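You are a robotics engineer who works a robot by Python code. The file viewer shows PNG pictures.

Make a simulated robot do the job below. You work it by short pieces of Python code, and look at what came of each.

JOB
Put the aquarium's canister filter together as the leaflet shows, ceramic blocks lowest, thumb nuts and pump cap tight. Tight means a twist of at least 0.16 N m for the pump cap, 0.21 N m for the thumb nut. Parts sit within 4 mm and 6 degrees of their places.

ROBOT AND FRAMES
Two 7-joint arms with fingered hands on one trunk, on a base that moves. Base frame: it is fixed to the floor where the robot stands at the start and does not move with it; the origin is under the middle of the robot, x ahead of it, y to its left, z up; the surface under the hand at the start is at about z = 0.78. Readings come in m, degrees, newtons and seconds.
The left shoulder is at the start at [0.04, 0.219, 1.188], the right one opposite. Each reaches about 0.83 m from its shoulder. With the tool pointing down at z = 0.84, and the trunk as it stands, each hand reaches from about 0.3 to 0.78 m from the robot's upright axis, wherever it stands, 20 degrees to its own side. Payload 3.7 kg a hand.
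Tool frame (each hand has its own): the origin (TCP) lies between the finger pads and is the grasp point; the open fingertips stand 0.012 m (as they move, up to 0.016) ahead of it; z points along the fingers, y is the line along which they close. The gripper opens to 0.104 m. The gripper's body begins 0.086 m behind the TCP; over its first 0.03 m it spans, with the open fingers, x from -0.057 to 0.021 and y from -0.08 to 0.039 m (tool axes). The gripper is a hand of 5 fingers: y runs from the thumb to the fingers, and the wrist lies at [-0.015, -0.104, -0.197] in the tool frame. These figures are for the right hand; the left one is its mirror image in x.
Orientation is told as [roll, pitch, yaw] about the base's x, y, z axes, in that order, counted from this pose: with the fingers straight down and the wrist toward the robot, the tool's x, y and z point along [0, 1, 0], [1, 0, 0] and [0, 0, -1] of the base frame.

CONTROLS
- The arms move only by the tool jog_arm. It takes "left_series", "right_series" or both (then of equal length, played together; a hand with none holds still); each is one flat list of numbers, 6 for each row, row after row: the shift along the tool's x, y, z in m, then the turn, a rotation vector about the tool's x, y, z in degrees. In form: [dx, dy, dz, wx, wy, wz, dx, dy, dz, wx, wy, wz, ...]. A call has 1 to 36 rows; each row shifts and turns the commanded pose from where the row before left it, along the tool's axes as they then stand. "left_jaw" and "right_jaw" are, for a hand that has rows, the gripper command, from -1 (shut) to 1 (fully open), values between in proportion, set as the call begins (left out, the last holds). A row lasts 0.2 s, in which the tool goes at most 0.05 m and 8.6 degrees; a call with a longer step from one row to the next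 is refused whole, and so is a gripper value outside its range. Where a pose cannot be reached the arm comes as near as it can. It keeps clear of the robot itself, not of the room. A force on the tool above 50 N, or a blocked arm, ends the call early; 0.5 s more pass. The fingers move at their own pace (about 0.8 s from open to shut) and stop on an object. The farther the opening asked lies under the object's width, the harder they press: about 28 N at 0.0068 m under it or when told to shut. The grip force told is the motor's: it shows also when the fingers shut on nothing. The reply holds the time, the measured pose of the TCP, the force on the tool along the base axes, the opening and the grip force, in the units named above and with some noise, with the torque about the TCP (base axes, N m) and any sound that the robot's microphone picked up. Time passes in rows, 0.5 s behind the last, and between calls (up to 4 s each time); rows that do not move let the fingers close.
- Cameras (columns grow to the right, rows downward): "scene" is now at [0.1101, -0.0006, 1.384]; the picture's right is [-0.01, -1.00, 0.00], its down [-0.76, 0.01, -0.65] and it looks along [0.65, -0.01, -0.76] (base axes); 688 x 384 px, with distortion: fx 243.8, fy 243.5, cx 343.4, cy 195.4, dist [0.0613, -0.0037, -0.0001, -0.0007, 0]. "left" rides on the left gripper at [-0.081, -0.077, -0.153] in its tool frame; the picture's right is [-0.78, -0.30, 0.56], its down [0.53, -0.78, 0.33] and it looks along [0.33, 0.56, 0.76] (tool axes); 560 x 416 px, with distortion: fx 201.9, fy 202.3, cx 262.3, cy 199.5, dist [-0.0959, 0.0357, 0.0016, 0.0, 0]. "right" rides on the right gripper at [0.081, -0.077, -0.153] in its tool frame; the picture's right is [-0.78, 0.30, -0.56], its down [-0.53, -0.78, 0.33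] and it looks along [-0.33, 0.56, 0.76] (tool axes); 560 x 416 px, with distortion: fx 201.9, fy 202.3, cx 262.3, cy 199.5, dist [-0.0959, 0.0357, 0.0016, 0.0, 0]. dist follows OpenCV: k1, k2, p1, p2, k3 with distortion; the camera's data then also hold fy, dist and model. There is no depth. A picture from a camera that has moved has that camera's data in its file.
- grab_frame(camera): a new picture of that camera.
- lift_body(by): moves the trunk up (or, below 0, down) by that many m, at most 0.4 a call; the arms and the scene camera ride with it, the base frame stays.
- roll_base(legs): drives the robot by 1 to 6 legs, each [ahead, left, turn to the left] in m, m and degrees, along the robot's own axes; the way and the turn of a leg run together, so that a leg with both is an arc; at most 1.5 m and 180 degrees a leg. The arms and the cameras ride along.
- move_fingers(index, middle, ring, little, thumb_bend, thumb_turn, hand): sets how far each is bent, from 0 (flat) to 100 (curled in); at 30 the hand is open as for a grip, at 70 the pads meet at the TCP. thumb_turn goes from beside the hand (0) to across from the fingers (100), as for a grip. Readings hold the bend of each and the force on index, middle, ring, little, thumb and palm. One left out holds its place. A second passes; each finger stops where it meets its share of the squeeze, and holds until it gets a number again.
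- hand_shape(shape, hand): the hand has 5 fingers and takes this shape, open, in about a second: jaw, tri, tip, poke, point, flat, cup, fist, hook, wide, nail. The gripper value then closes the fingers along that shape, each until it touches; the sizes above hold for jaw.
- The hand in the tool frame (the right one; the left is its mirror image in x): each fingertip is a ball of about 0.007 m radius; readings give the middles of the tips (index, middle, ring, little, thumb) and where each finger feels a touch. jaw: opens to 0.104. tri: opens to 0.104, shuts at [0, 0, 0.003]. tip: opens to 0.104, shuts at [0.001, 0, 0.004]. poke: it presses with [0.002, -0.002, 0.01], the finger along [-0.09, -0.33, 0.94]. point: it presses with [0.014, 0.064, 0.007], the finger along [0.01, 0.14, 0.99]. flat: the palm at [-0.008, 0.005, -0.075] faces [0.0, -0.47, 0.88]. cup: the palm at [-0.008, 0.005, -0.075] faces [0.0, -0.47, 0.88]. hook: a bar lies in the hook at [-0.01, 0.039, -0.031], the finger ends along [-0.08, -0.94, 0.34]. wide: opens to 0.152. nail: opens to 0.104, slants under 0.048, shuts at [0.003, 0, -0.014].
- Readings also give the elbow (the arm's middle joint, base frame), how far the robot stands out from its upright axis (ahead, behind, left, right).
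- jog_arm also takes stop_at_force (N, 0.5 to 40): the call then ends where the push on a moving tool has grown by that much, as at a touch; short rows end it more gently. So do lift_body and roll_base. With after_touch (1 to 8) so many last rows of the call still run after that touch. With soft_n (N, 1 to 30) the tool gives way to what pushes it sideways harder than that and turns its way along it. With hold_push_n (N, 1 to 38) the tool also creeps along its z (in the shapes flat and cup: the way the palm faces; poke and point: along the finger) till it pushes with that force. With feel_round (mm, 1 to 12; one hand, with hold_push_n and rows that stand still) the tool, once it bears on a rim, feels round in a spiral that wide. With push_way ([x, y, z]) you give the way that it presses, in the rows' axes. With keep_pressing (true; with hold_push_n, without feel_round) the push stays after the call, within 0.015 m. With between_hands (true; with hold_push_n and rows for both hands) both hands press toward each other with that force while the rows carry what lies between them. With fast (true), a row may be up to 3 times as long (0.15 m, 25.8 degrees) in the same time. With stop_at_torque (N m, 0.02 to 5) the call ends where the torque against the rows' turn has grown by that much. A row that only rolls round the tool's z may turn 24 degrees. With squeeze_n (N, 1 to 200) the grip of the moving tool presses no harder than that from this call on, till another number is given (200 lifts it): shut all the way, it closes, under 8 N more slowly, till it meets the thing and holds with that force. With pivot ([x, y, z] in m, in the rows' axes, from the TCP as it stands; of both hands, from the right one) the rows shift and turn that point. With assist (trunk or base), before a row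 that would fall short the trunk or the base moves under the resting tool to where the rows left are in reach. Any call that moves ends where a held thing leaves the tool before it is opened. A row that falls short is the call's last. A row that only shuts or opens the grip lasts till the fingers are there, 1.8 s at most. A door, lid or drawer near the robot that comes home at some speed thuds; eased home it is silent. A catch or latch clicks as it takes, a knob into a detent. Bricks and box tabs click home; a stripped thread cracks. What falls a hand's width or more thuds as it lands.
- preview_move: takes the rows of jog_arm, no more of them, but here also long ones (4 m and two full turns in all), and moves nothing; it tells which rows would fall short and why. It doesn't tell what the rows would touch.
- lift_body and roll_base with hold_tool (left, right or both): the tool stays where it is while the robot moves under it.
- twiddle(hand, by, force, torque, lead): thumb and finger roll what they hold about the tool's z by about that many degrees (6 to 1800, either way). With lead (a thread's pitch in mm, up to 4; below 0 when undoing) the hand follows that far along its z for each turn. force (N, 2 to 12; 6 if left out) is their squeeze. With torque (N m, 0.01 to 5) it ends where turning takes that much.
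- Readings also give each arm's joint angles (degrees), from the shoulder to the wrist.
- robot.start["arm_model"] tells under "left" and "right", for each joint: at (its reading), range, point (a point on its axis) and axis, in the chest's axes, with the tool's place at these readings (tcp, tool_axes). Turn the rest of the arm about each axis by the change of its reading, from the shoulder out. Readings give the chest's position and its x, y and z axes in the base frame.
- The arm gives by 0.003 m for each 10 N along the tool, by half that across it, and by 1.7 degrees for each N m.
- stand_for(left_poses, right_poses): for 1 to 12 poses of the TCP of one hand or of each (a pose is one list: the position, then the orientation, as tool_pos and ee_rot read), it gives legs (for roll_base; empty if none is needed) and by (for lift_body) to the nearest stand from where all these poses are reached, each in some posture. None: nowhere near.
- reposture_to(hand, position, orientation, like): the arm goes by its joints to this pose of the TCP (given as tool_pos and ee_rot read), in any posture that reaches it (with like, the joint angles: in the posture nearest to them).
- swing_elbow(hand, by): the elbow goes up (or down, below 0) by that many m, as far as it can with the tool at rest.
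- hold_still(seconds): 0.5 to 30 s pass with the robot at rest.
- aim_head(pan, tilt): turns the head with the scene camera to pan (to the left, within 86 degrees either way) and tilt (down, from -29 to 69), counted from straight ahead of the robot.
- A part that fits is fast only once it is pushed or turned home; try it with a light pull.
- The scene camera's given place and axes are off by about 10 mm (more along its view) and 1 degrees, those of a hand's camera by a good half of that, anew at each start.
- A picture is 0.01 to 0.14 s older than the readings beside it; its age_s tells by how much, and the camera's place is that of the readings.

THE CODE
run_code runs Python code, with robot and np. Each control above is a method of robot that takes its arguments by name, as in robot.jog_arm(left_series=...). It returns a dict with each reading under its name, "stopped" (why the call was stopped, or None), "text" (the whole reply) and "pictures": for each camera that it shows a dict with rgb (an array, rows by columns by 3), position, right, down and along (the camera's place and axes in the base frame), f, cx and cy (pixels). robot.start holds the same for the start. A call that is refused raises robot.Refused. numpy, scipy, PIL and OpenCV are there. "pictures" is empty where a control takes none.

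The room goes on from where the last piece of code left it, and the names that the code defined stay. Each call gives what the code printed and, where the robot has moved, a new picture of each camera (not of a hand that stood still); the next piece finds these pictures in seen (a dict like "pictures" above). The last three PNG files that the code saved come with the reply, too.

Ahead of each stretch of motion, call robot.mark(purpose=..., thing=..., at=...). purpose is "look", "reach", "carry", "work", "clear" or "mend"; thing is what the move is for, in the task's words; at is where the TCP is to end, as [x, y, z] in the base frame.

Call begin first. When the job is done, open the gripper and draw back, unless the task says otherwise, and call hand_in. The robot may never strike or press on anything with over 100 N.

Request:
begin()

```text
The code runs in /workdir/runs/start0.
t: 0.0
left_tool_pos: [0.4203, 0.2537, 1.0906]
left_ee_rot: [0.0, 0.1, 0.0]
left_force: [-0.5, 0.0, 0.5]
left_wrist_torque: [0.01, -0.01, 0.03]
left_gripper_width: 0.1035
left_grasp_force: 0.0
left_shape: jaw
left_bend: [30.0, 30.0, 30.0, 30.0, 30.0, 97.0]
left_finger forces: [0.0, 0.1, 0.0, 0.0, 0.0, 0.0]
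left_fingertips: [[-0.0062, 0.0577, 0.0032], [0.011, 0.0587, 0.0044], [0.0276, 0.0598, 0.0006], [0.0436, 0.057, -0.0192], [-0.0002, -0.0591, 0.0023]]
left_joint angles: [70.1, 62.8, -43.1, 129.9, 68.2, -99.3, 55.2]
left_elbow: [0.194, 0.4942, 1.1493]
right_tool_pos: [0.4504, -0.1971, 1.0918]
right_ee_rot: [0.0, 0.2, -0.1]
right_force: [0.2, 0.2, 0.3]
right_wrist_torque: [-0.03, 0.01, 0.02]
right_gripper_width: 0.1036
right_grasp_force: 0.1
right_shape: jaw
right_bend: [30.0, 30.0, 30.0, 30.0, 30.0, 97.0]
right_finger forces: [0.0, 0.1, 0.0, 0.0, 0.0, 0.1]
right_fingertips: [[0.0062, 0.058, 0.0029], [-0.0106, 0.059, 0.0046], [-0.0277, 0.0592, 0.0002], [-0.0436, 0.0574, -0.0191], [0.0003, -0.0595, 0.0017]]
right_joint angles: [73.9, 48.7, -48.0, 124.3, -118.6, 105.1, -120.9]
right_elbow: [0.2569, -0.447, 1.14]
trunk travel left (down, up): [-0.425, 0.046]
robot x, y, heading: [0.0017, -0.0001, 0.1]
stands out: [0.527, 0.326, 0.571, 0.522]
chest position: [0.0022, -0.0003, 1.1882]
chest axes: [[1.0, 0.0, -0.0019], [0.0, 1.0, -0.0003], [0.0019, 0.0003, 1.0]]
head pan, tilt: [-0.7, 49.3]
at 0 s; pictures: scene, right, left
```

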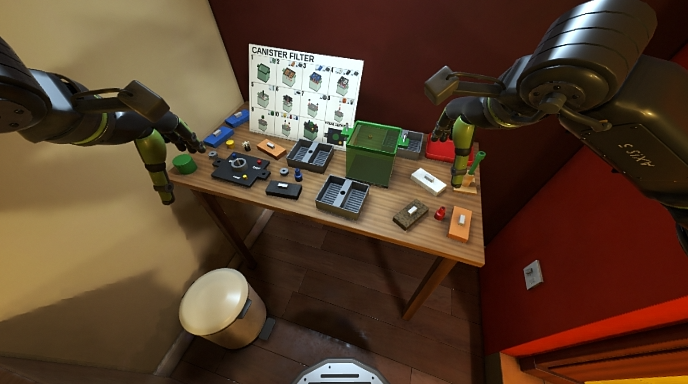

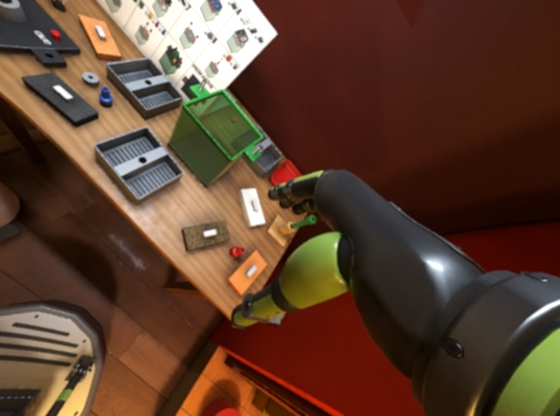

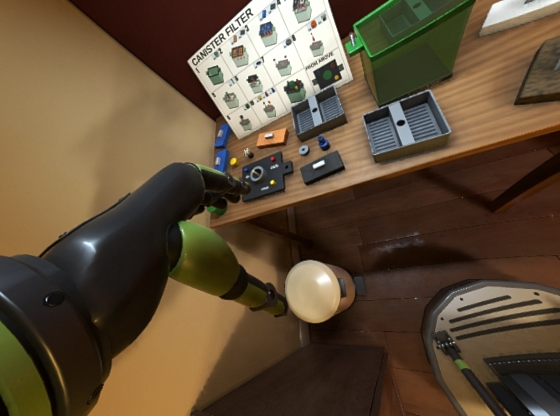

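```python
import numpy as np, cv2, json
from PIL import Image
print(robot.start.keys())
P=robot.start['pictures']
for k,v in P.items():
    print(k,{a:(b if a!='rgb' else b.shape) for a,b in v.items()})
def crop(im,x0,y0,x1,y1,s,name):
    c=im[y0:y1,x0:x1]
    c=cv2.resize(c,None,fx=s,fy=s,interpolation=cv2.INTER_CUBIC)
    Image.fromarray(c).save(name)
crop(P['scene']['rgb'],160,30,500,270,4,'a.png')
crop(P['scene']['rgb'],240,35,370,155,9,'b.png')
crop(P['left']['rgb'],180,0,380,150,7,'c.png')
print(robot.start['arm_model'])
```

```text
dict_keys(['stopped', 'text', 't', 'left_tool_pos', 'left_ee_rot', 'left_force', 'left_wrist_torque', 'left_gripper_width', 'left_grasp_force', 'left_shape', 'left_bend', 'left_finger forces', 'left_fingertips', 'left_joint angles', 'left_elbow', 'right_tool_pos', 'right_ee_rot', 'right_force', 'right_wrist_torque', 'right_gripper_width', 'right_grasp_force', 'right_shape', 'right_bend', 'right_finger forces', 'right_fingertips', 'right_joint angles', 'right_elbow', 'trunk travel left (down, up)', 'robot x, y, heading', 'stands out', 'chest position', 'chest axes', 'head pan, tilt', 'pictures', 'arm_model'])
scene {'position': array([ 1.101e-01, -6.000e-04,  1.384e+00]), 'right': array([-1.210e-02, -9.999e-01,  3.000e-04]), 'down': array([-0.7594,  0.009 , -0.6505]), 'along': array([ 0.6505, -0.0081, -0.7595]), 'f': 243.8, 'cx': 343.4, 'cy': 195.4, 'fy': 243.5, 'dist': array([ 0.0613, -0.0037, -0.0001, -0.0007,  0.    ]), 'model': 'radial', 'age_s': 0.04, 'rgb': (384, 688, 3)}
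right {'position': array([ 0.3741, -0.1157,  1.2444]), 'right': array([ 0.297 , -0.7749,  0.558 ]), 'down': array([-0.7768, -0.536 , -0.3308]), 'along': array([ 0.5554, -0.3352, -0.7611]), 'f': 201.9, 'cx': 262.3, 'cy': 199.5, 'fy': 202.3, 'dist': array([-0.0959,  0.0357,  0.0016,  0.    ,  0.    ]), 'model': 'radial', 'age_s': 0.044, 'rgb': (416, 560, 3)}
left {'position': array([0.3445, 0.1709, 1.243 ]), 'right': array([-0.2971, -0.7759, -0.5566]), 'down': array([-0.7772,  0.5351, -0.3311]), 'along': array([ 0.5547,  0.3343, -0.7619]), 'f': 201.9, 'cx': 262.3, 'cy': 199.5, 'fy': 202.3, 'dist': array([-0.0959,  0.0357,  0.0016,  0.    ,  0.    ]), 'model': 'radial', 'age_s': 0.041, 'rgb': (416, 560, 3)}
{'left': {'at': [70.11, 62.78, -43.14, 129.9, 68.24, -99.25, 55.2], 'range': [[-66.0, 170.0], [-23.0, 147.0], [-147.0, 147.0], [2.0, 144.0], [-164.0, 164.0], [-115.0, 115.0], [-172.0, 172.0]], 'point': [[0.0378, 0.1503, 0.0007], [0.0378, 0.2188, 0.0007], [0.0787, 0.3034, -0.014], [0.1907, 0.4946, -0.0387], [0.2408, 0.4283, 0.0089], [0.311, 0.2669, 0.1021], [0.3442, 0.267, 0.0582]], 'axis': [[0.0, -1.0, -0.0003], [0.3385, -0.0003, 0.941], [-0.4304, -0.8893, 0.1546], [0.379, -0.3335, -0.8632], [-0.3524, 0.8105, -0.4678], [-0.6542, -0.5708, -0.4962], [-0.6039, -0.0008, 0.7971]], 'slides': [False, False, False, False, False, False, False], 'tcp': [0.416, 0.2521, -0.0949], 'tool_axes': [[-0.0005, 1.0, 0.0006], [1.0, 0.0005, 0.0026], [0.0026, 0.0006, -1.0]]}, 'right': {'at': [73.87, 48.71, -47.95, 124.33, -118.58, 105.1, -120.9], 'range': [[-66.0, 170.0], [-23.0, 147.0], [-147.0, 147.0], [2.0, 144.0], [-164.0, 164.0], [-115.0, 115.0], [-172.0, 172.0]], 'point': [[0.0378, -0.151, 0.0006], [0.0378, -0.2195, 0.0006], [0.0981, -0.291, -0.0168], [0.2534, -0.448, -0.0475], [0.2943,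 -0.3773, 0.0026], [0.3417, -0.2124, 0.1036], [0.3749, -0.2124, 0.0598]], 'axis': [[0.0, -1.0, -0.0003], [-0.2761, 0.0003, -0.9611], [0.6342, -0.7514, -0.1824], [-0.2787, -0.4422, 0.8526], [0.238, 0.8282, 0.5073], [-0.6838, 0.5138, -0.5181], [0.6039, 0.0001, -0.797]], 'slides': [False, False, False, False, False, False, False], 'tcp': [0.4466, -0.1974, -0.0934], 'tool_axes': [[0.0002, 1.0, 0.0002], [1.0, -0.0002, 0.0026], [0.0026, 0.0002, -1.0]]}}
at 0 s; pictures: a.png, b.png, c.png
```

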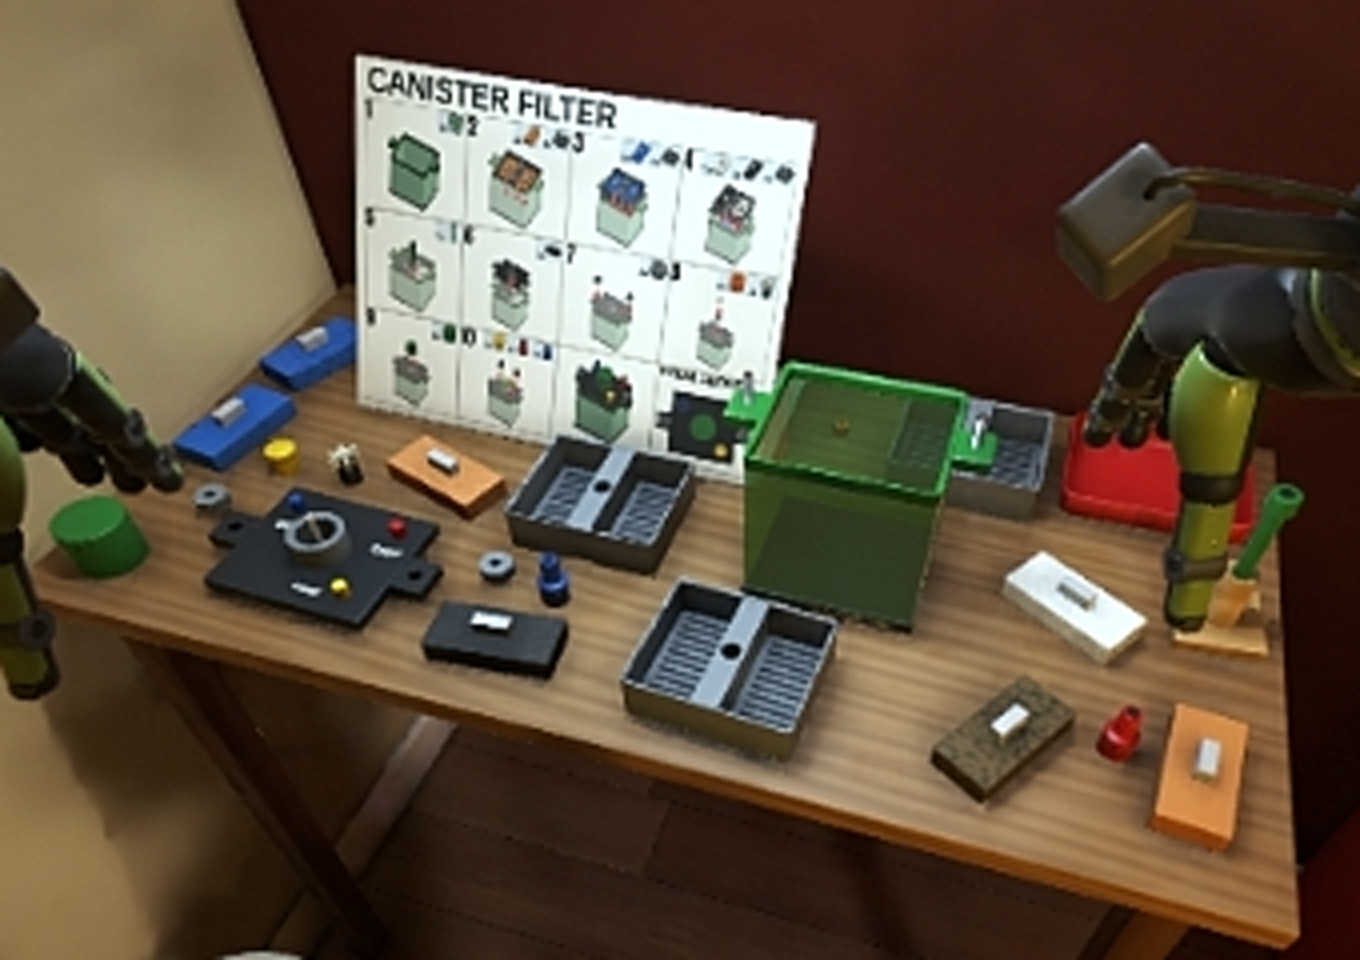

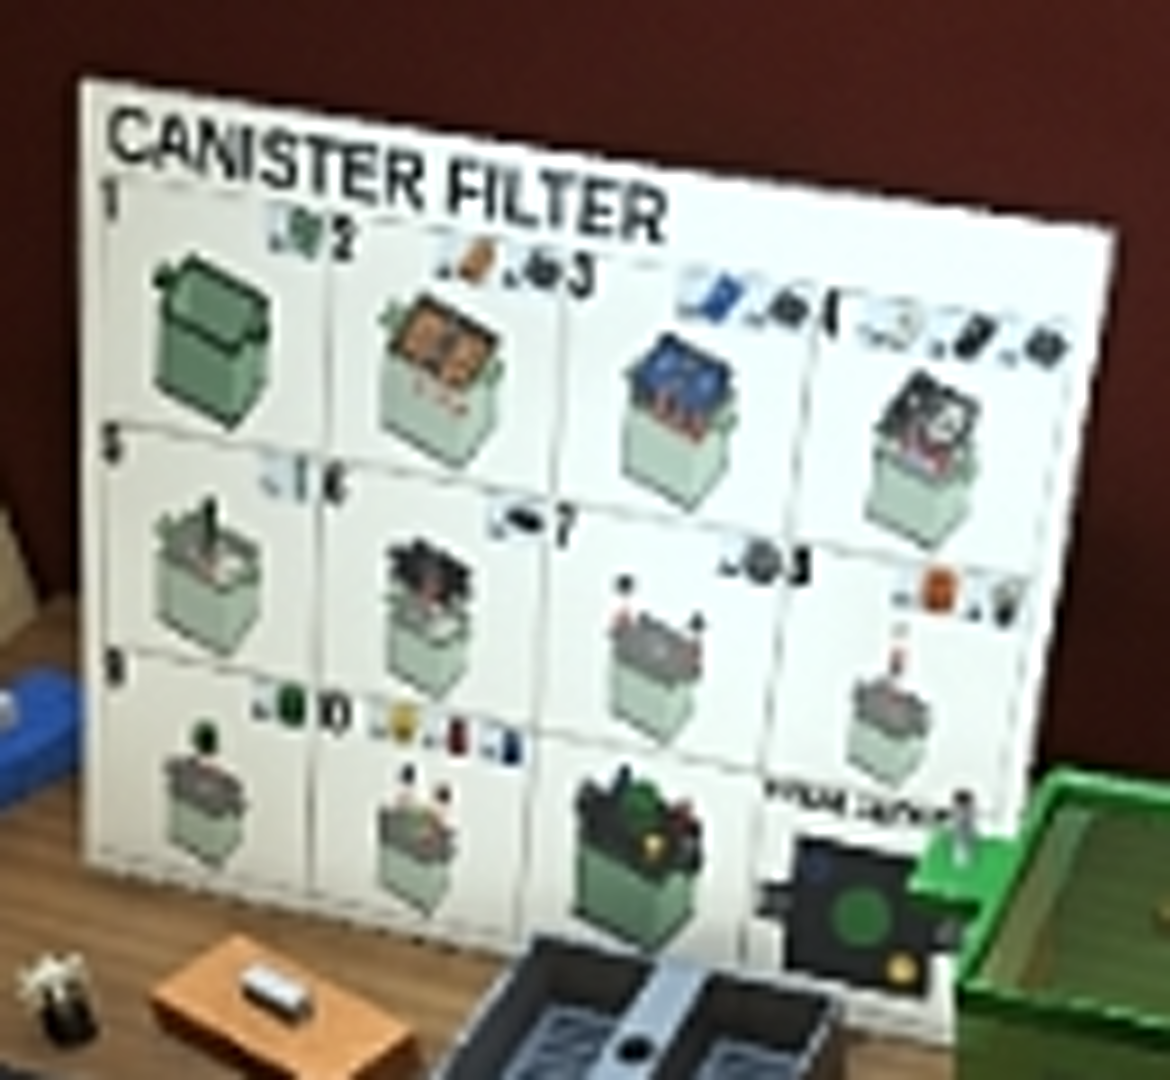

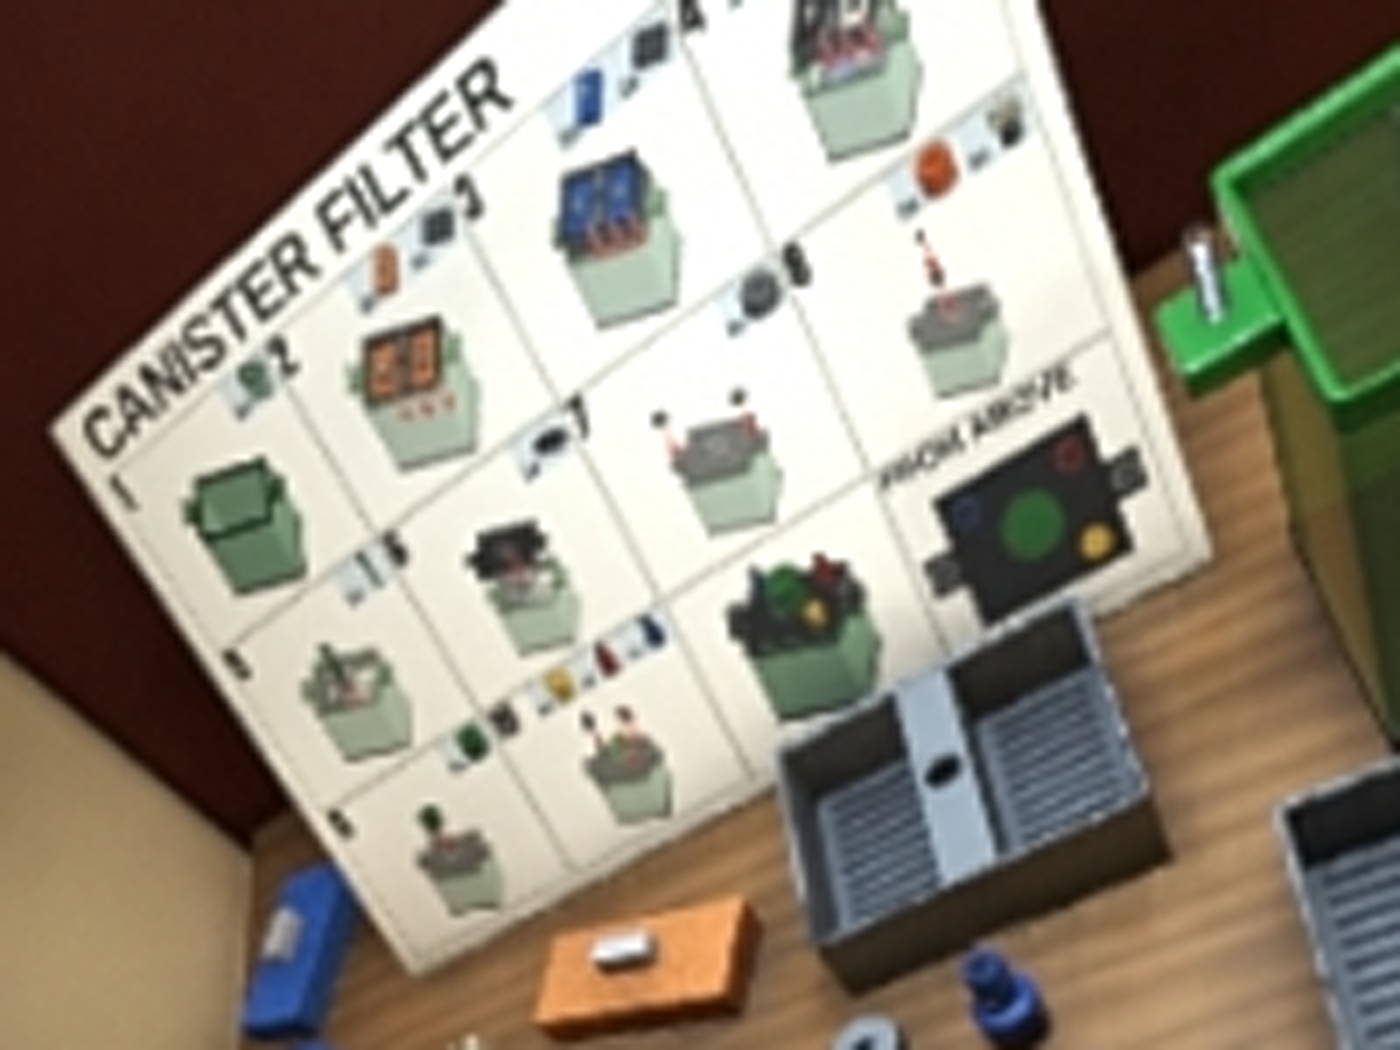

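```python
from scipy.spatial.transform import Rotation as Rot
def Kof(c): return np.array([[c['f'],0,c['cx']],[0,c.get('fy',c['f']),c['cy']],[0,0,1.]])
def Rof(c):
    R=np.array([c['right'],c['down'],c['along']],float)
    u,s,vt=np.linalg.svd(R); return u@vt
def proj(c,X):
    X=np.atleast_2d(np.array(X,float))
    Y=(X-c['position'])@Rof(c).T
    x=Y[:,0]/Y[:,2]; y=Y[:,1]/Y[:,2]
    k1,k2,p1,p2,k3=c['dist']; r2=x*x+y*y
    d=1+k1*r2+k2*r2**2+k3*r2**3
    xd=x*d+2*p1*x*y+p2*(r2+2*x*x); yd=y*d+p1*(r2+2*y*y)+2*p2*x*y
    o=np.stack([c['f']*xd+c['cx'],c['fy']*yd+c['cy']],1)
    o[Y[:,2]<=0.005]=-1e4
    return o
def ray(c,uv):
    uv=np.array(uv,float).reshape(-1,1,2)
    n=cv2.undistortPointsIter(uv,Kof(c),np.array(c['dist'],float),None,None,(3,100,1e-9)).reshape(-1,2)
    d=np.c_[n,np.ones(len(n))]@Rof(c)
    return d/np.linalg.norm(d,axis=1,keepdims=True)
def onz(c,uv,z):
    d=ray(c,uv); t=(z-c['position'][2])/d[:,2]
    return c['position']+d*t[:,None]
def tri(obs):
    A=np.zeros((3,3));b=np.zeros(3)
    for c,uv in obs:
        d=ray(c,uv)[0]; M=np.eye(3)-np.outer(d,d); A+=M;b+=M@c['position']
    X=np.linalg.solve(A,b)
    return X,[np.round(proj(c,X)[0]-uv,1) for c,uv in obs]
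def stack(cam,n=6):
    fr=[]
    for i in range(n):
        r=robot.grab_frame(camera=cam)
        c=r['pictures'][cam]; fr.append(c['rgb'].astype(np.float32))
    c=dict(c); c['rgb']=np.clip(np.mean(fr,0),0,255).astype(np.uint8)
    return c
def ortho(c,z,x0,x1,y0,y1,res,grid=0.05,name=None):
    # up = +x, left = +y
    xs=np.arange(x1,x0,-res); ys=np.arange(y1,y0,-res)
    XX,YY=np.meshgrid(xs,ys,indexing='ij')
    uv=proj(c,np.c_[XX.ravel(),YY.ravel(),np.full(XX.size,z)]).astype(np.float32)
    im=cv2.remap(c['rgb'],uv[:,0].reshape(XX.shape),uv[:,1].reshape(XX.shape),cv2.INTER_CUBIC)
    if grid:
        ov=im.copy()
        for x in np.arange(np.ceil(x0/grid)*grid,x1,grid):
            r=int(round((x1-x)/res)); cv2.line(ov,(0,r),(im.shape[1],r),(0,255,255),1)
        for y in np.arange(np.ceil(y0/grid)*grid,y1,grid):
            r=int(round((y1-y)/res)); cv2.line(ov,(r,0),(r,im.shape[0]),(0,255,255),1)
        im=cv2.addWeighted(ov,0.3,im,0.7,0)
        for x in np.arange(np.ceil(x0/grid)*grid,x1,grid):
            r=int(round((x1-x)/res)); cv2.putText(im,'%.2f'%x,(0,r-2),0,0.4,(255,255,0),1)
        for y in np.arange(np.ceil(y0/grid)*grid,y1,grid):
            r=int(round((y1-y)/res)); cv2.putText(im,'%.2f'%y,(r+2,10),0,0.4,(255,255,0),1)
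    if name: Image.fromarray(im).save(name)
    return im
S0=stack('scene',8);L0=stack('left',8);R0=stack('right',8)
print(robot.grab_frame(camera='scene')['t'] if 't' in robot.grab_frame(camera='scene') else robot.grab_frame(camera='scene').keys())
ortho(S0,0.78,0.3,1.05,-0.6,0.7,0.001,name='a.png')
ortho(L0,0.78,0.3,1.05,-0.6,0.7,0.001,name='b.png')
ortho(R0,0.78,0.3,1.05,-0.6,0.7,0.001,name='c.png')
```

```text
dict_keys(['stopped', 'text', 'taken', 'pictures'])
at 0 s; pictures: a.png, b.png, c.png
```

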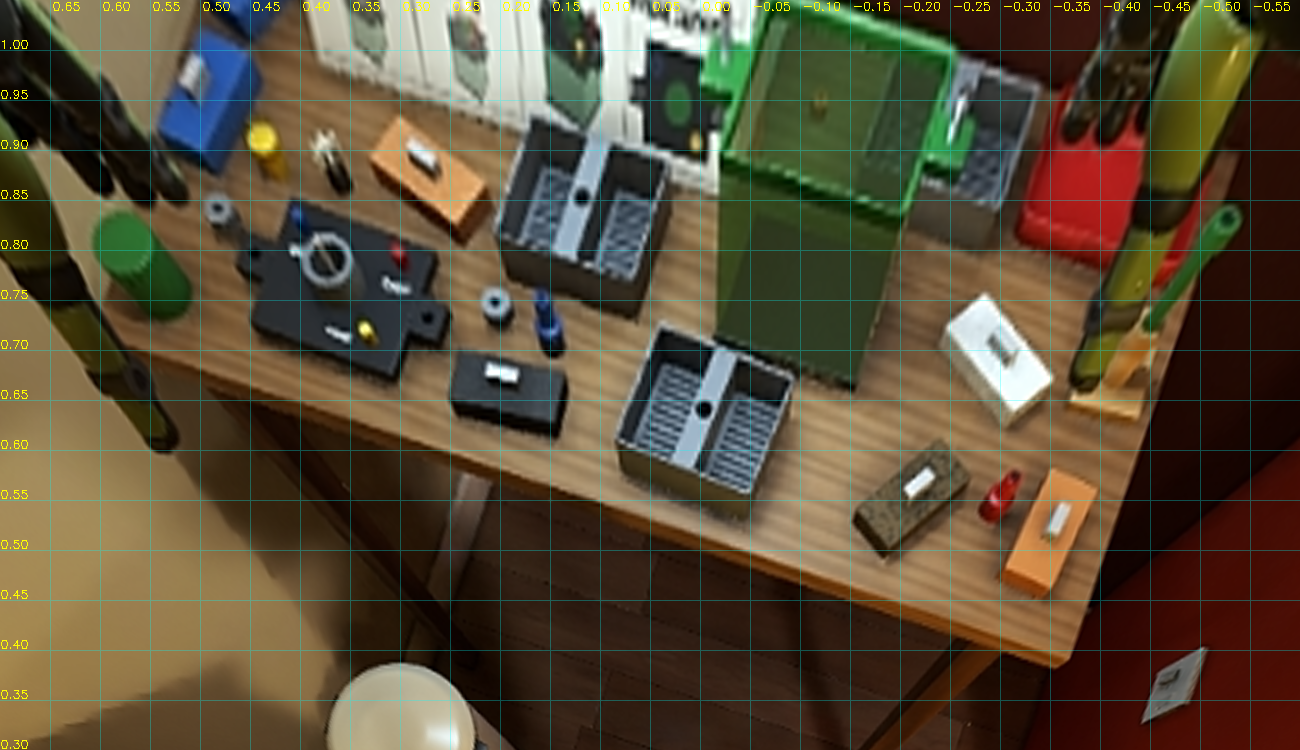

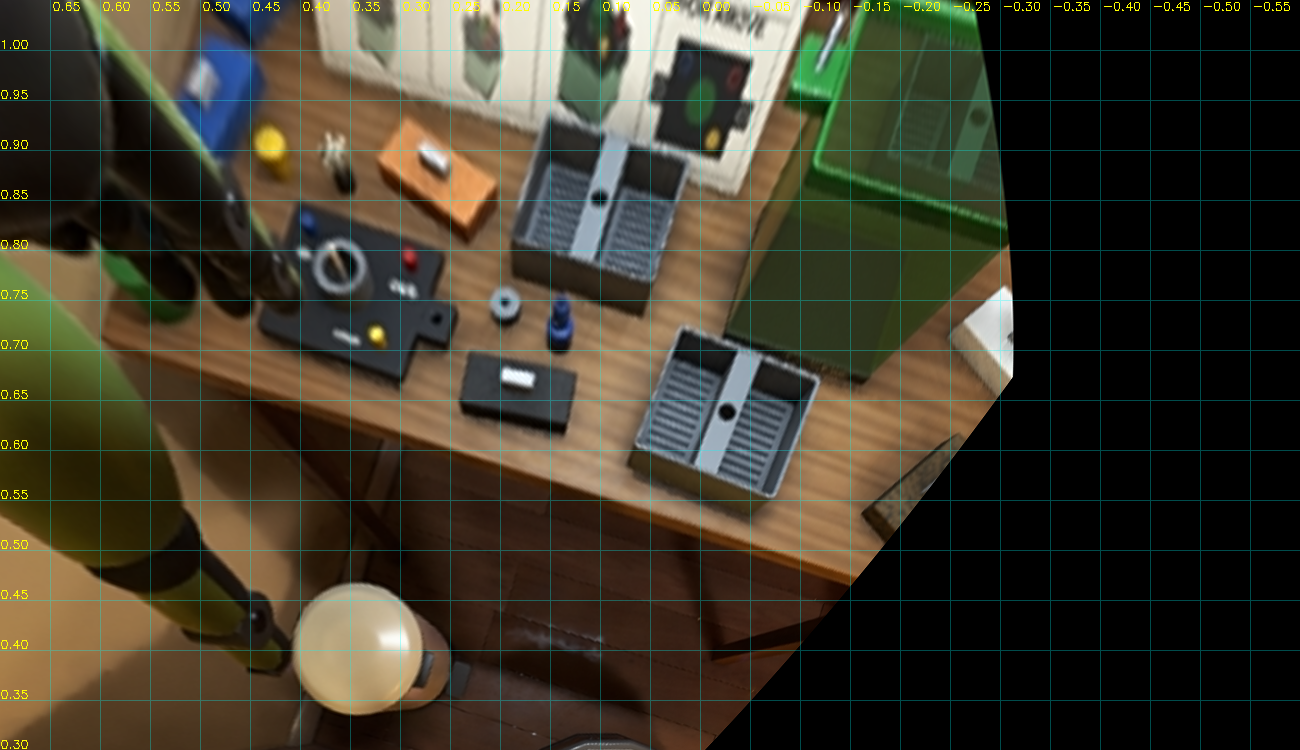

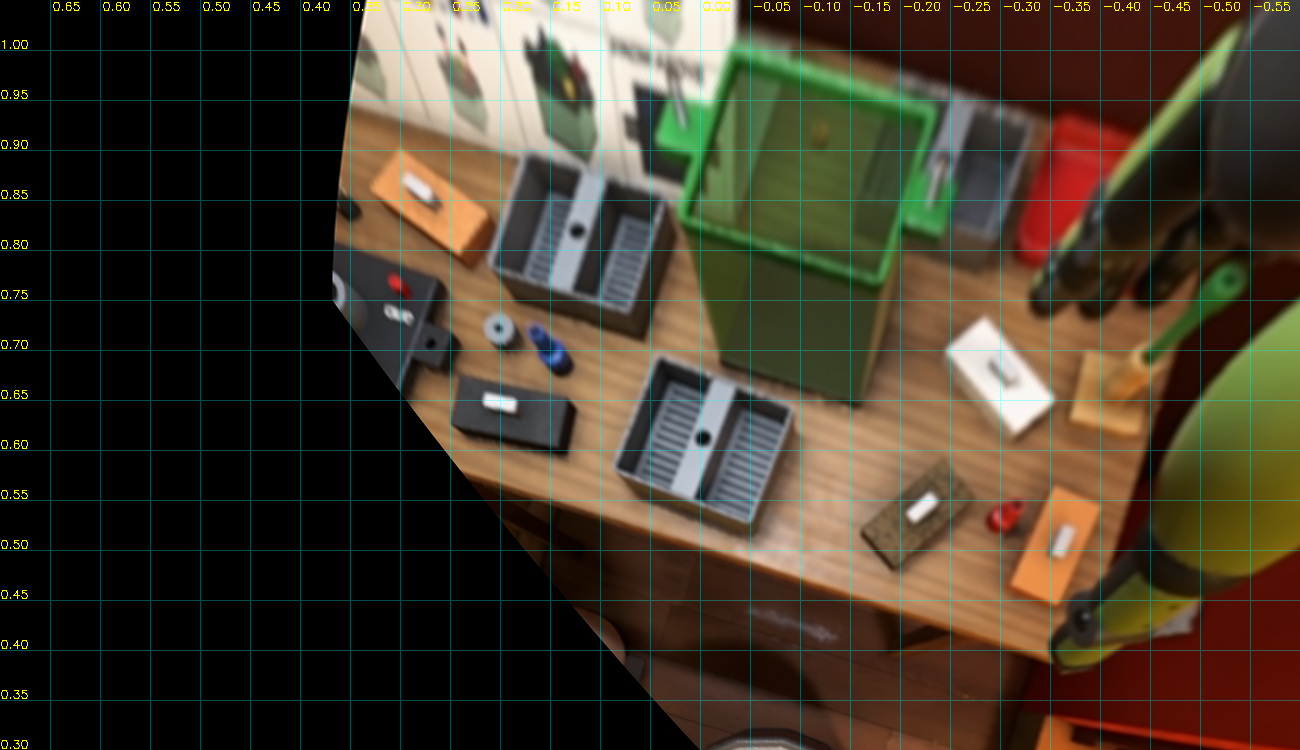

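```python
Image.fromarray(cv2.resize((255*(S0['rgb']/255.)**0.6).astype(np.uint8),None,fx=2.2,fy=2.2,interpolation=cv2.INTER_CUBIC)).save('a.png')
def br(c,g=0.6):
    d=dict(c); d['rgb']=(255*(c['rgb']/255.)**g).astype(np.uint8); return d
a=ortho(br(S0),0.0,-0.6,1.6,-1.2,1.4,0.003,grid=0.2)
b=ortho(br(L0),0.0,-0.6,1.6,-1.2,1.4,0.003,grid=0.2)
c=ortho(br(R0),0.0,-0.6,1.6,-1.2,1.4,0.003,grid=0.2)
Image.fromarray(a).save('b.png')
Image.fromarray(np.hstack([b,c])).save('c.png')
```

```text
at 0 s; pictures: a.png, b.png, c.png
```

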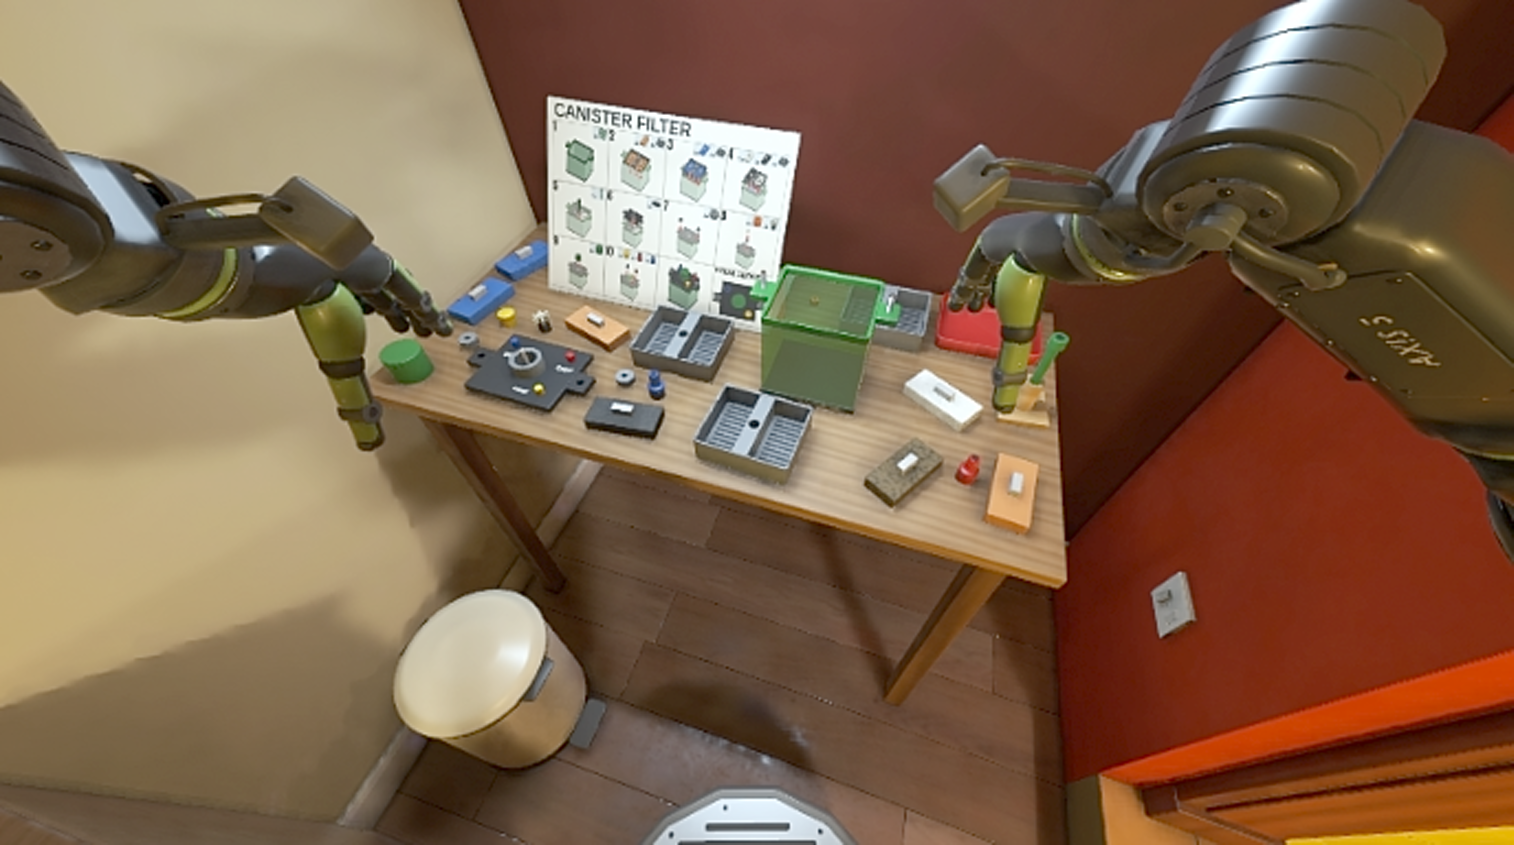

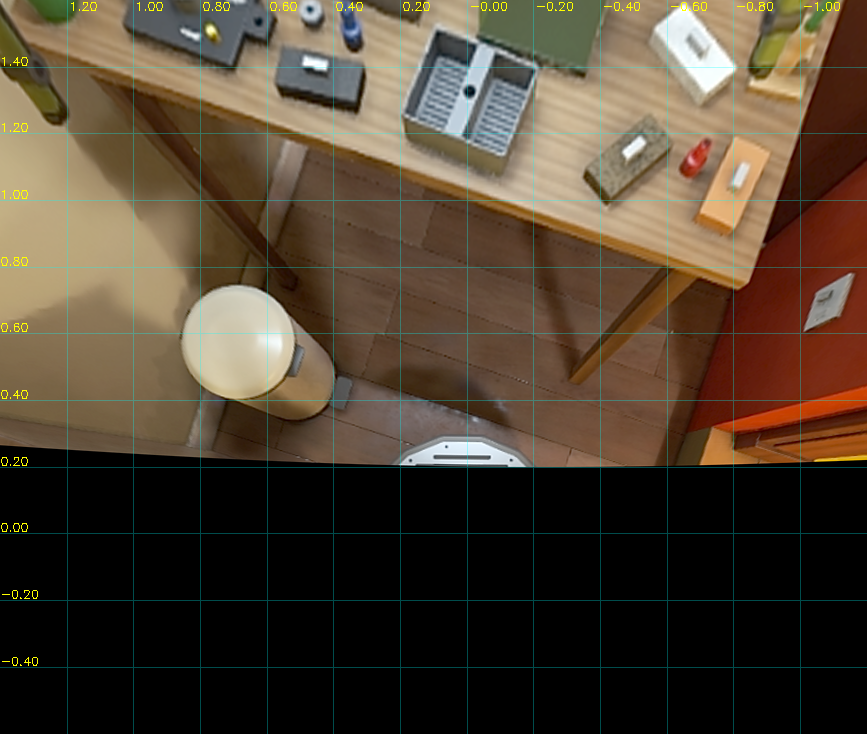

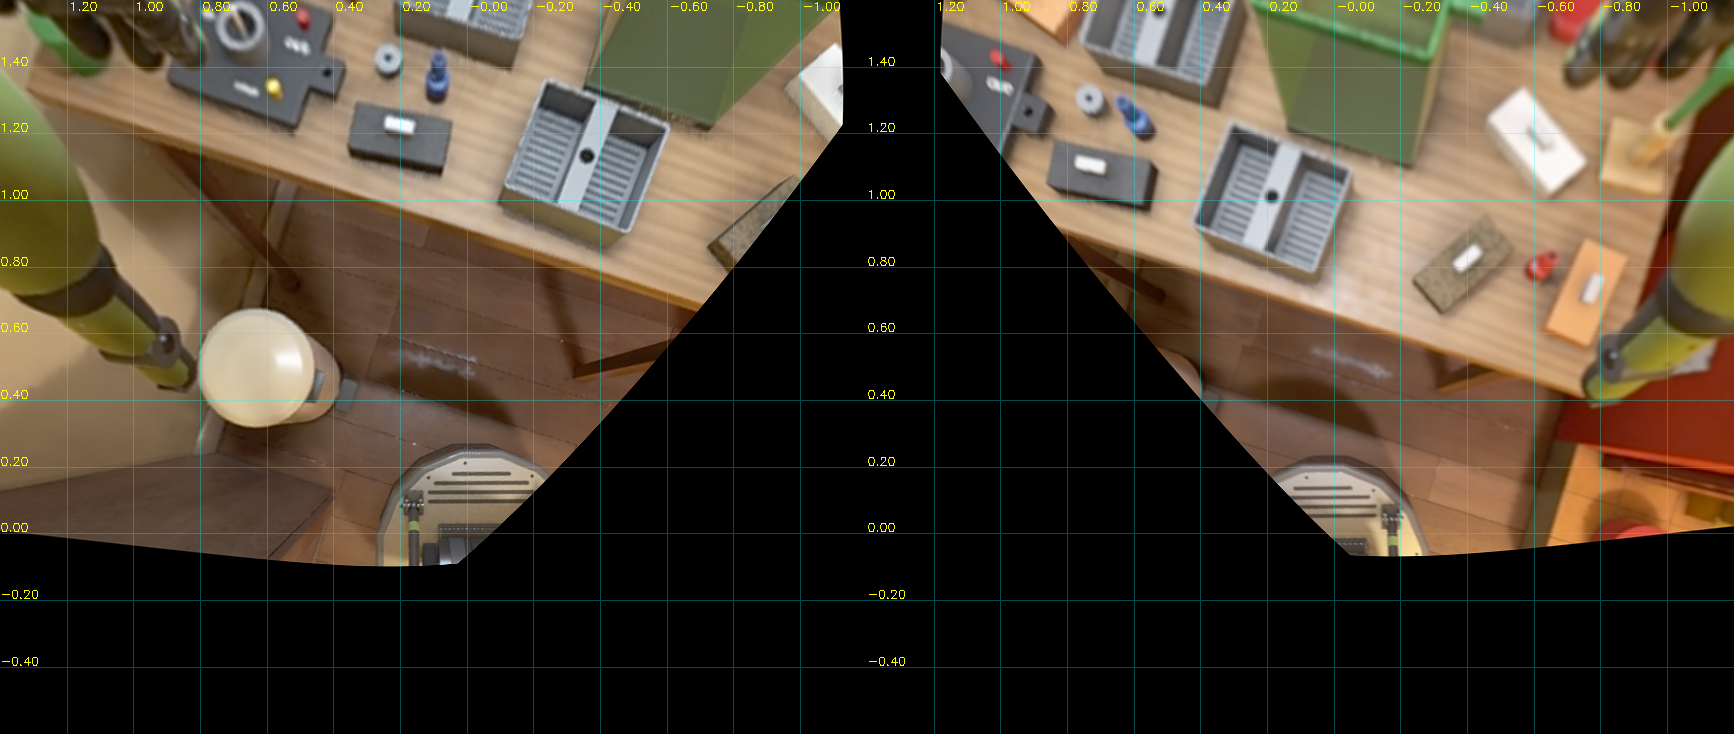

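```python
from scipy.optimize import least_squares
AM=robot.start['arm_model']
RD=np.array([[0,1,0],[1,0,0],[0,0,-1.]])
def Rz(a): return Rot.from_euler('z',a,degrees=True).as_matrix()
def Rx(a): return Rot.from_euler('x',a,degrees=True).as_matrix()
def Ry(a): return Rot.from_euler('y',a,degrees=True).as_matrix()
def e2R(e): return Rot.from_euler('xyz',e,degrees=True).as_matrix()@RD
def R2e(R): return Rot.from_matrix(R@RD.T).as_euler('xyz',degrees=True)
def fk(h,q,pts=False):
    m=AM[h]; R=np.eye(3); t=np.zeros(3); out=[]
    for i in range(7):
        a=np.array(m['axis'][i]);a=a/np.linalg.norm(a);p=np.array(m['point'][i])
        out.append(R@p+t)
        Ri=Rot.from_rotvec(a*np.radians(q[i]-m['at'][i])).as_matrix()
        t=R@(p-Ri@p)+t; R=R@Ri
    P=R@np.array(m['tcp'])+t; RR=R@np.array(m['tool_axes']).T
    return (P,RR,out) if pts else (P,RR)
def ik(h,p,R,q0=None,w=0.002):
    m=AM[h]; lo,hi=np.array(m['range']).T
    q0=np.array(m['at']) if q0 is None else np.array(q0)
    def f(q):
        P,RR=fk(h,q)
        return np.r_[(P-p)*1000,np.degrees(Rot.from_matrix(RR@R.T).as_rotvec())*3,w*(q-q0)]
    s=least_squares(f,np.clip(q0,lo+3.1,hi-3.1),bounds=(lo+3,hi-3),max_nfev=60)
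    r=f(s.x); return s.x,np.linalg.norm(r[:3]),np.linalg.norm(r[3:6])/3
TH=-18.6
def T2B(p): return Rz(TH)@np.array(p,float)
def B2T(p): return (Rz(-TH)@np.array(p,float).T).T
tests=[('right','bA',(0.585,0.19,0.82),90),('right','can lo',(0.75,0.137,0.82),90),('right','can hi',(0.75,0.137,1.02),90),('right','can hi2',(0.75,0.137,1.08),45),
('right','or2',(0.594,-0.164,0.81),90),('right','bC',(0.90,0.055,0.82),90),('right','tube',(0.756,-0.178,0.92),30),('right','bush',(0.92,0.183,0.79),90),('right','white',(0.72,-0.07,0.81),140),('right','white',(0.72,-0.07,0.81),-40),
('left','or1',(0.735,0.535,0.81),-20),('left','bl1',(0.735,0.764,0.81),85),('left','bl1',(0.735,0.764,0.81),-95),('left','bl2',(0.85,0.76,0.81),70),('left','bl2',(0.85,0.76,0.81),-110),('left','black',(0.555,0.39,0.81),15),('left','bB',(0.74,0.385,0.82),-90),('left','lid',(0.6,0.57,0.81),0),('left','cap',(0.55,0.745,0.81),0),('left','can lo',(0.75,0.137,0.82),-90),('left','can hi',(0.75,0.137,1.02),-90),('left','can hi',(0.75,0.137,1.02),90)]
for st in [(0.22,0.16,1.188),(0.28,0.16,1.188),(0.28,0.16,1.10)]:
    print(st)
    for h,n,p,yw in tests:
        q,ep,er=ik(h,np.array(p)-np.array(st),Rz(yw)@RD)
        el=fk(h,q,True)[2][3]+st
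        print('  ',h,n,yw,np.round(q),round(ep,1),round(er,1),np.round(el,2))
```

```text
(0.22, 0.16, 1.188)
   right bA 90 [ 104.    8. -144.  104. -161.   -2. -107.] 0.3 0.4 [ 0.57 -0.09  1.25]
   right can lo 90 [  95.   13. -144.   70. -161.  -29. -114.] 5.1 10.4 [ 0.57 -0.12  1.2 ]
   right can hi 90 [ 129.   18. -144.  106.  -93.    2. -169.] 26.4 25.7 [ 0.51 -0.14  1.37]
   right can hi2 45 [  93.   29.  -78.   92.  -99.   69. -160.] 0.0 0.0 [ 0.54 -0.19  1.21]
   right or2 90 [  89.   70. -144.   97. -161.  -27. -161.] 44.0 26.2 [ 0.38 -0.35  1.17]
   right bC 90 [  76.    6. -144.   13. -161.  -60. -112.] 23.3 18.1 [ 0.56 -0.08  1.1 ]
   right tube 30 [ 118.   59. -144.   97.  -90.   22. -169.] 6.3 6.1 [ 0.42 -0.32  1.26]
   right bush 90 [  75.   -5. -144.   15. -161.  -43. -109.] 44.4 21.8 [ 0.56 -0.02  1.09]
   right white 140 [  67.   18. -144.    5. -161. -105. -151.] 11.2 34.7 [ 0.53 -0.15  1.05]
   right white -40 [  53.   41.  -75.  102. -155.   91.  -81.] 0.0 0.0 [ 0.46 -0.25  1.04]
   left or1 -20 [ 37.  63. -51.  86.  71. -42.  -3.] 0.0 0.0 [0.36 0.65 1.07]
   left bl1 85 [ 53.  53. -57.  53.  34. -75.  90.] 0.0 0.0 [0.43 0.62 1.07]
   left bl1 -95 [  67.   45.  -47.    8.   86.  -86. -138.] 41.8 17.9 [0.48 0.59 1.11]
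   left bl2 70 [ 67.  30. -46.   8.  21. -47.  62.] 15.3 4.7 [0.52 0.52 1.09]
   left bl2 -110 [  71.   38.  -60.    8.   91.  -75. -146.] 81.1 32.9 [0.51 0.56 1.11]
   left black 15 [ 28.  61. -69. 136.   9. -84.  90.] 0.0 0.0 [0.34 0.65 1.04]
   left bB -90 [ 61.  42. -72.  64. 108. -69. -79.] 0.0 0.0 [0.48 0.58 1.07]
   left lid 0 [ 37.  89. -74. 115.  33. -30.  60.] 0.0 0.0 [0.28 0.7  1.17]
   left cap 0 [  67.   99. -107.   89.  123.  -15.  -36.] 0.0 0.0 [0.23 0.7  1.19]
   left can lo -90 [ 64.  12. -74.  58.  93. -61. -56.] 0.0 0.0 [0.54 0.43 1.05]
   left can hi -90 [ 73.  11. -52.  69.  84. -86. -40.] 0.0 0.0 [0.56 0.42 1.11]
   left can hi 90 [ 102.  -20. -115.   38.   97. -112.  140.] 0.0 0.0 [0.54 0.25 1.24]
(0.28, 0.16, 1.188)
   right bA 90 [  83.   25. -117.  115. -118.   29. -169.] 0.0 0.0 [ 0.61 -0.18  1.14]
   right can lo 90 [  99.   17. -144.   87. -161.  -17. -116.] 5.0 8.1 [ 0.62 -0.14  1.22]
   right can hi 90 [ 133.   19. -144.  115.  -91.    2. -169.] 22.5 20.8 [ 0.55 -0.15  1.38]
   right can hi2 45 [  81.   30.  -62.  107. -108.   82. -152.] 0.0 0.0 [ 0.6  -0.2   1.16]
   right or2 90 [  89.   80. -144.  116. -161.   -3. -169.] 52.3 25.9 [ 0.38 -0.37  1.17]
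   right bC 90 [  80.   11. -144.   26. -161.  -60. -113.] 4.5 14.9 [ 0.62 -0.11  1.12]
   right tube 30 [ 122.   70. -144.  108.  -96.   28. -169.] 3.9 3.5 [ 0.43 -0.35  1.24]
   right bush 90 [  77.   -3. -144.   23. -161.  -46. -109.] 19.5 16.1 [ 0.62 -0.03  1.1 ]
   right white 140 [  64.   19. -144.    5. -161. -112. -150.] 30.0 36.8 [ 0.58 -0.15  1.04]
   right white -40 [  50.   46.  -77.  115. -157.   96.  -74.] 0.0 0.0 [ 0.5  -0.27  1.04]
   left or1 -20 [ 31.  74. -54. 100.  68. -35.   6.] 0.0 0.0 [0.38 0.68 1.11]
   left bl1 85 [ 42.  64. -54.  72.  37. -78.  97.] 0.0 0.0 [0.43 0.66 1.08]
   left bl1 -95 [  65.   49.  -59.    8.   99.  -93. -141.] 26.5 11.5 [0.52 0.61 1.11]
   left bl2 70 [ 58.  45. -55.  38.  33. -62.  71.] 0.0 0.0 [0.52 0.59 1.07]
   left bl2 -110 [  70.   41.  -57.    8.   88.  -83. -148.] 61.2 25.8 [0.56 0.57 1.11]
   left black 15 [ -0.  57. -48. 141.  -1. -87.  81.] 16.7 1.5 [0.33 0.64 1.  ]
   left bB -90 [ 46.  49. -55.  83.  98. -71. -70.] 0.0 0.0 [0.49 0.61 1.04]
   left lid 0 [ 44.  97. -90. 123.  16. -27.  75.] 0.0 0.0 [0.31 0.7  1.2 ]
   left cap 0 [ 19. 105. -79.  95.  36.  12.  58.] 0.0 0.0 [0.3  0.69 1.25]
   left can lo -90 [ 55.  19. -68.  78.  80. -63. -43.] 0.0 0.0 [0.57 0.46 1.02]
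   left can hi -90 [ 70.  17. -55.  87.  86. -84. -28.] 0.0 0.0 [0.61 0.46 1.09]
   left can hi 90 [ 107.  -12. -111.   62.  103. -112.  157.] 0.0 0.0 [0.61 0.29 1.27]
(0.28, 0.16, 1.1)
   right bA 90 [  98.   26. -116.  123. -103.   30. -169.] 0.0 0.0 [ 0.61 -0.18  1.13]
   right can lo 90 [ 116.   18. -144.  106. -100.    2. -169.] 15.5 15.0 [ 0.6  -0.14  1.22]
   right can hi 90 [ 109.   35.  -93.  111.  -90.   54. -169.] 30.5 25.1 [ 0.58 -0.22  1.19]
   right can hi2 45 [  95.   28.  -63.  100.  -97.   85. -153.] 0.0 0.0 [ 0.6  -0.19  1.14]
   right or2 90 [ 114.   73. -144.  141. -133.   48. -169.] 66.7 34.6 [ 0.42 -0.36  1.13]
   right bC 90 [  91.   13. -144.   34. -161.  -65. -108.] 5.5 17.1 [ 0.63 -0.12  1.09]
   right tube 30 [ 137.   72. -143.  111.  -90.   42. -169.] 6.6 5.7 [ 0.41 -0.36  1.17]
   right bush 90 [  88.   -0. -144.   31. -161.  -51. -103.] 12.2 15.8 [ 0.63 -0.05  1.07]
   right white 140 [  77.   22. -144.   18. -161. -112. -142.] 55.2 39.3 [ 0.6  -0.17  1.02]
   right white -40 [  51.   46.  -64.  122. -151.  109.  -82.] 0.0 0.0 [ 0.5  -0.28  0.96]
   left or1 -20 [ 31.  79. -41. 107.  74. -47.   6.] 0.0 0.0 [0.37 0.69 1.04]
   left bl1 85 [ 46.  69. -48.  80.  39. -89.  92.] 0.0 0.0 [0.42 0.67 1.02]
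   left bl1 -95 [  76.   51.  -56.    8.   90. -103. -137.] 20.2 8.7 [0.53 0.61 1.06]
   left bl2 70 [ 63.  51. -55.  50.  35. -74.  69.] 0.0 0.0 [0.51 0.62 1.02]
   left bl2 -110 [  80.   42.  -62.    8.   88.  -92. -145.] 54.6 23.6 [0.56 0.58 1.07]
   left black 15 [  23.   50.  -39.  141.   34. -112.   71.] 41.6 14.9 [0.42 0.61 0.91]
   left bB -90 [ 53.  52. -52.  90. 100. -79. -61.] 0.0 0.0 [0.49 0.62 0.99]
   left lid 0 [ 55. 107. -84. 132.  47. -33.  50.] 0.0 0.0 [0.26 0.69 1.15]
   left cap 0 [ 71. 117. -99. 103. 113. -28. -30.] 0.0 0.0 [0.2  0.67 1.14]
   left can lo -90 [ 60.  19. -61.  86.  81. -73. -35.] 0.0 0.0 [0.59 0.47 0.96]
   left can hi -90 [ 87.  19. -64.  83. 101. -82. -25.] 0.0 0.0 [0.62 0.47 1.1 ]
   left can hi 90 [ 122.  -15. -119.   57.  118. -112.  148.] 0.0 0.0 [0.58 0.28 1.25]
at 0 s; pictures: none, as the robot has not moved
```

```python
LOG=[]
ST={}
def upd(r):
    for k,v in r.items():
        if k not in('pictures','text'): ST[k]=v
    return r
upd(robot.start)
tgt=T2B([0.26,0.155,0])
th=np.radians(TH); s=np.sin(th/2)/(th/2)
leg=Rz(-TH/2)@tgt/s
print(tgt,leg)
robot.mark(purpose='reach',thing='canister filter parts on the table',at=list(map(float,T2B([0.71,-0.04,1.09]))))
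r=upd(robot.roll_base(legs=[[float(leg[0]),float(leg[1]),TH]]))
print(r['text'])
```

```text
[0.29585848 0.06397468 0.        ] [0.28287155 0.11143431 0.        ]
t: 2.8
left_tool_pos: [0.7747, 0.1688, 1.0908]
left_ee_rot: [0.0, 0.1, -18.8]
left_force: [-0.2, -0.1, -0.2]
left_wrist_torque: [0.0, -0.01, 0.0]
left_gripper_width: 0.1035
left_grasp_force: 0.0
left_shape: jaw
left_bend: [30.0, 30.0, 30.0, 30.0, 30.0, 97.0]
left_finger forces: [0.0, 0.1, 0.0, 0.1, 0.0, 0.1]
left_fingertips: [[-0.0062, 0.0577, 0.0032], [0.011, 0.0587, 0.0044], [0.0276, 0.0598, 0.0006], [0.0436, 0.057, -0.0192], [-0.0002, -0.0591, 0.0023]]
left_joint angles: [70.1, 62.8, -43.1, 129.9, 68.3, -99.3, 55.2]
left_elbow: [0.6389, 0.4732, 1.1461]
right_tool_pos: [0.6615, -0.2673, 1.0919]
right_ee_rot: [-0.1, 0.2, -18.7]
right_force: [-0.5, -0.8, 0.2]
right_wrist_torque: [0.0, 0.02, -0.05]
right_gripper_width: 0.1036
right_grasp_force: 0.0
right_shape: jaw
right_bend: [30.0, 30.0, 30.0, 30.0, 30.0, 97.0]
right_finger forces: [0.0, 0.0, 0.1, 0.0, 0.0, 0.0]
right_fingertips: [[0.0062, 0.058, 0.0029], [-0.0106, 0.059, 0.0046], [-0.0277, 0.0592, 0.0002], [-0.0436, 0.0574, -0.0191], [0.0003, -0.0595, 0.0017]]
right_joint angles: [73.9, 48.6, -48.0, 124.3, -118.6, 105.2, -120.9]
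right_elbow: [0.394, -0.4445, 1.1426]
trunk travel left (down, up): [-0.425, 0.046]
robot x, y, heading: [0.2959, 0.0639, -18.7]
stands out: [0.527, 0.326, 0.571, 0.522]
chest position: [0.3002, 0.0637, 1.1876]
chest axes: [[0.9472, -0.3205, -0.0022], [0.3205, 0.9472, -0.0004], [0.0022, -0.0003, 1.0]]
head pan, tilt: [-0.7, 49.3]
at 3 s; pictures: scene, right, left
```

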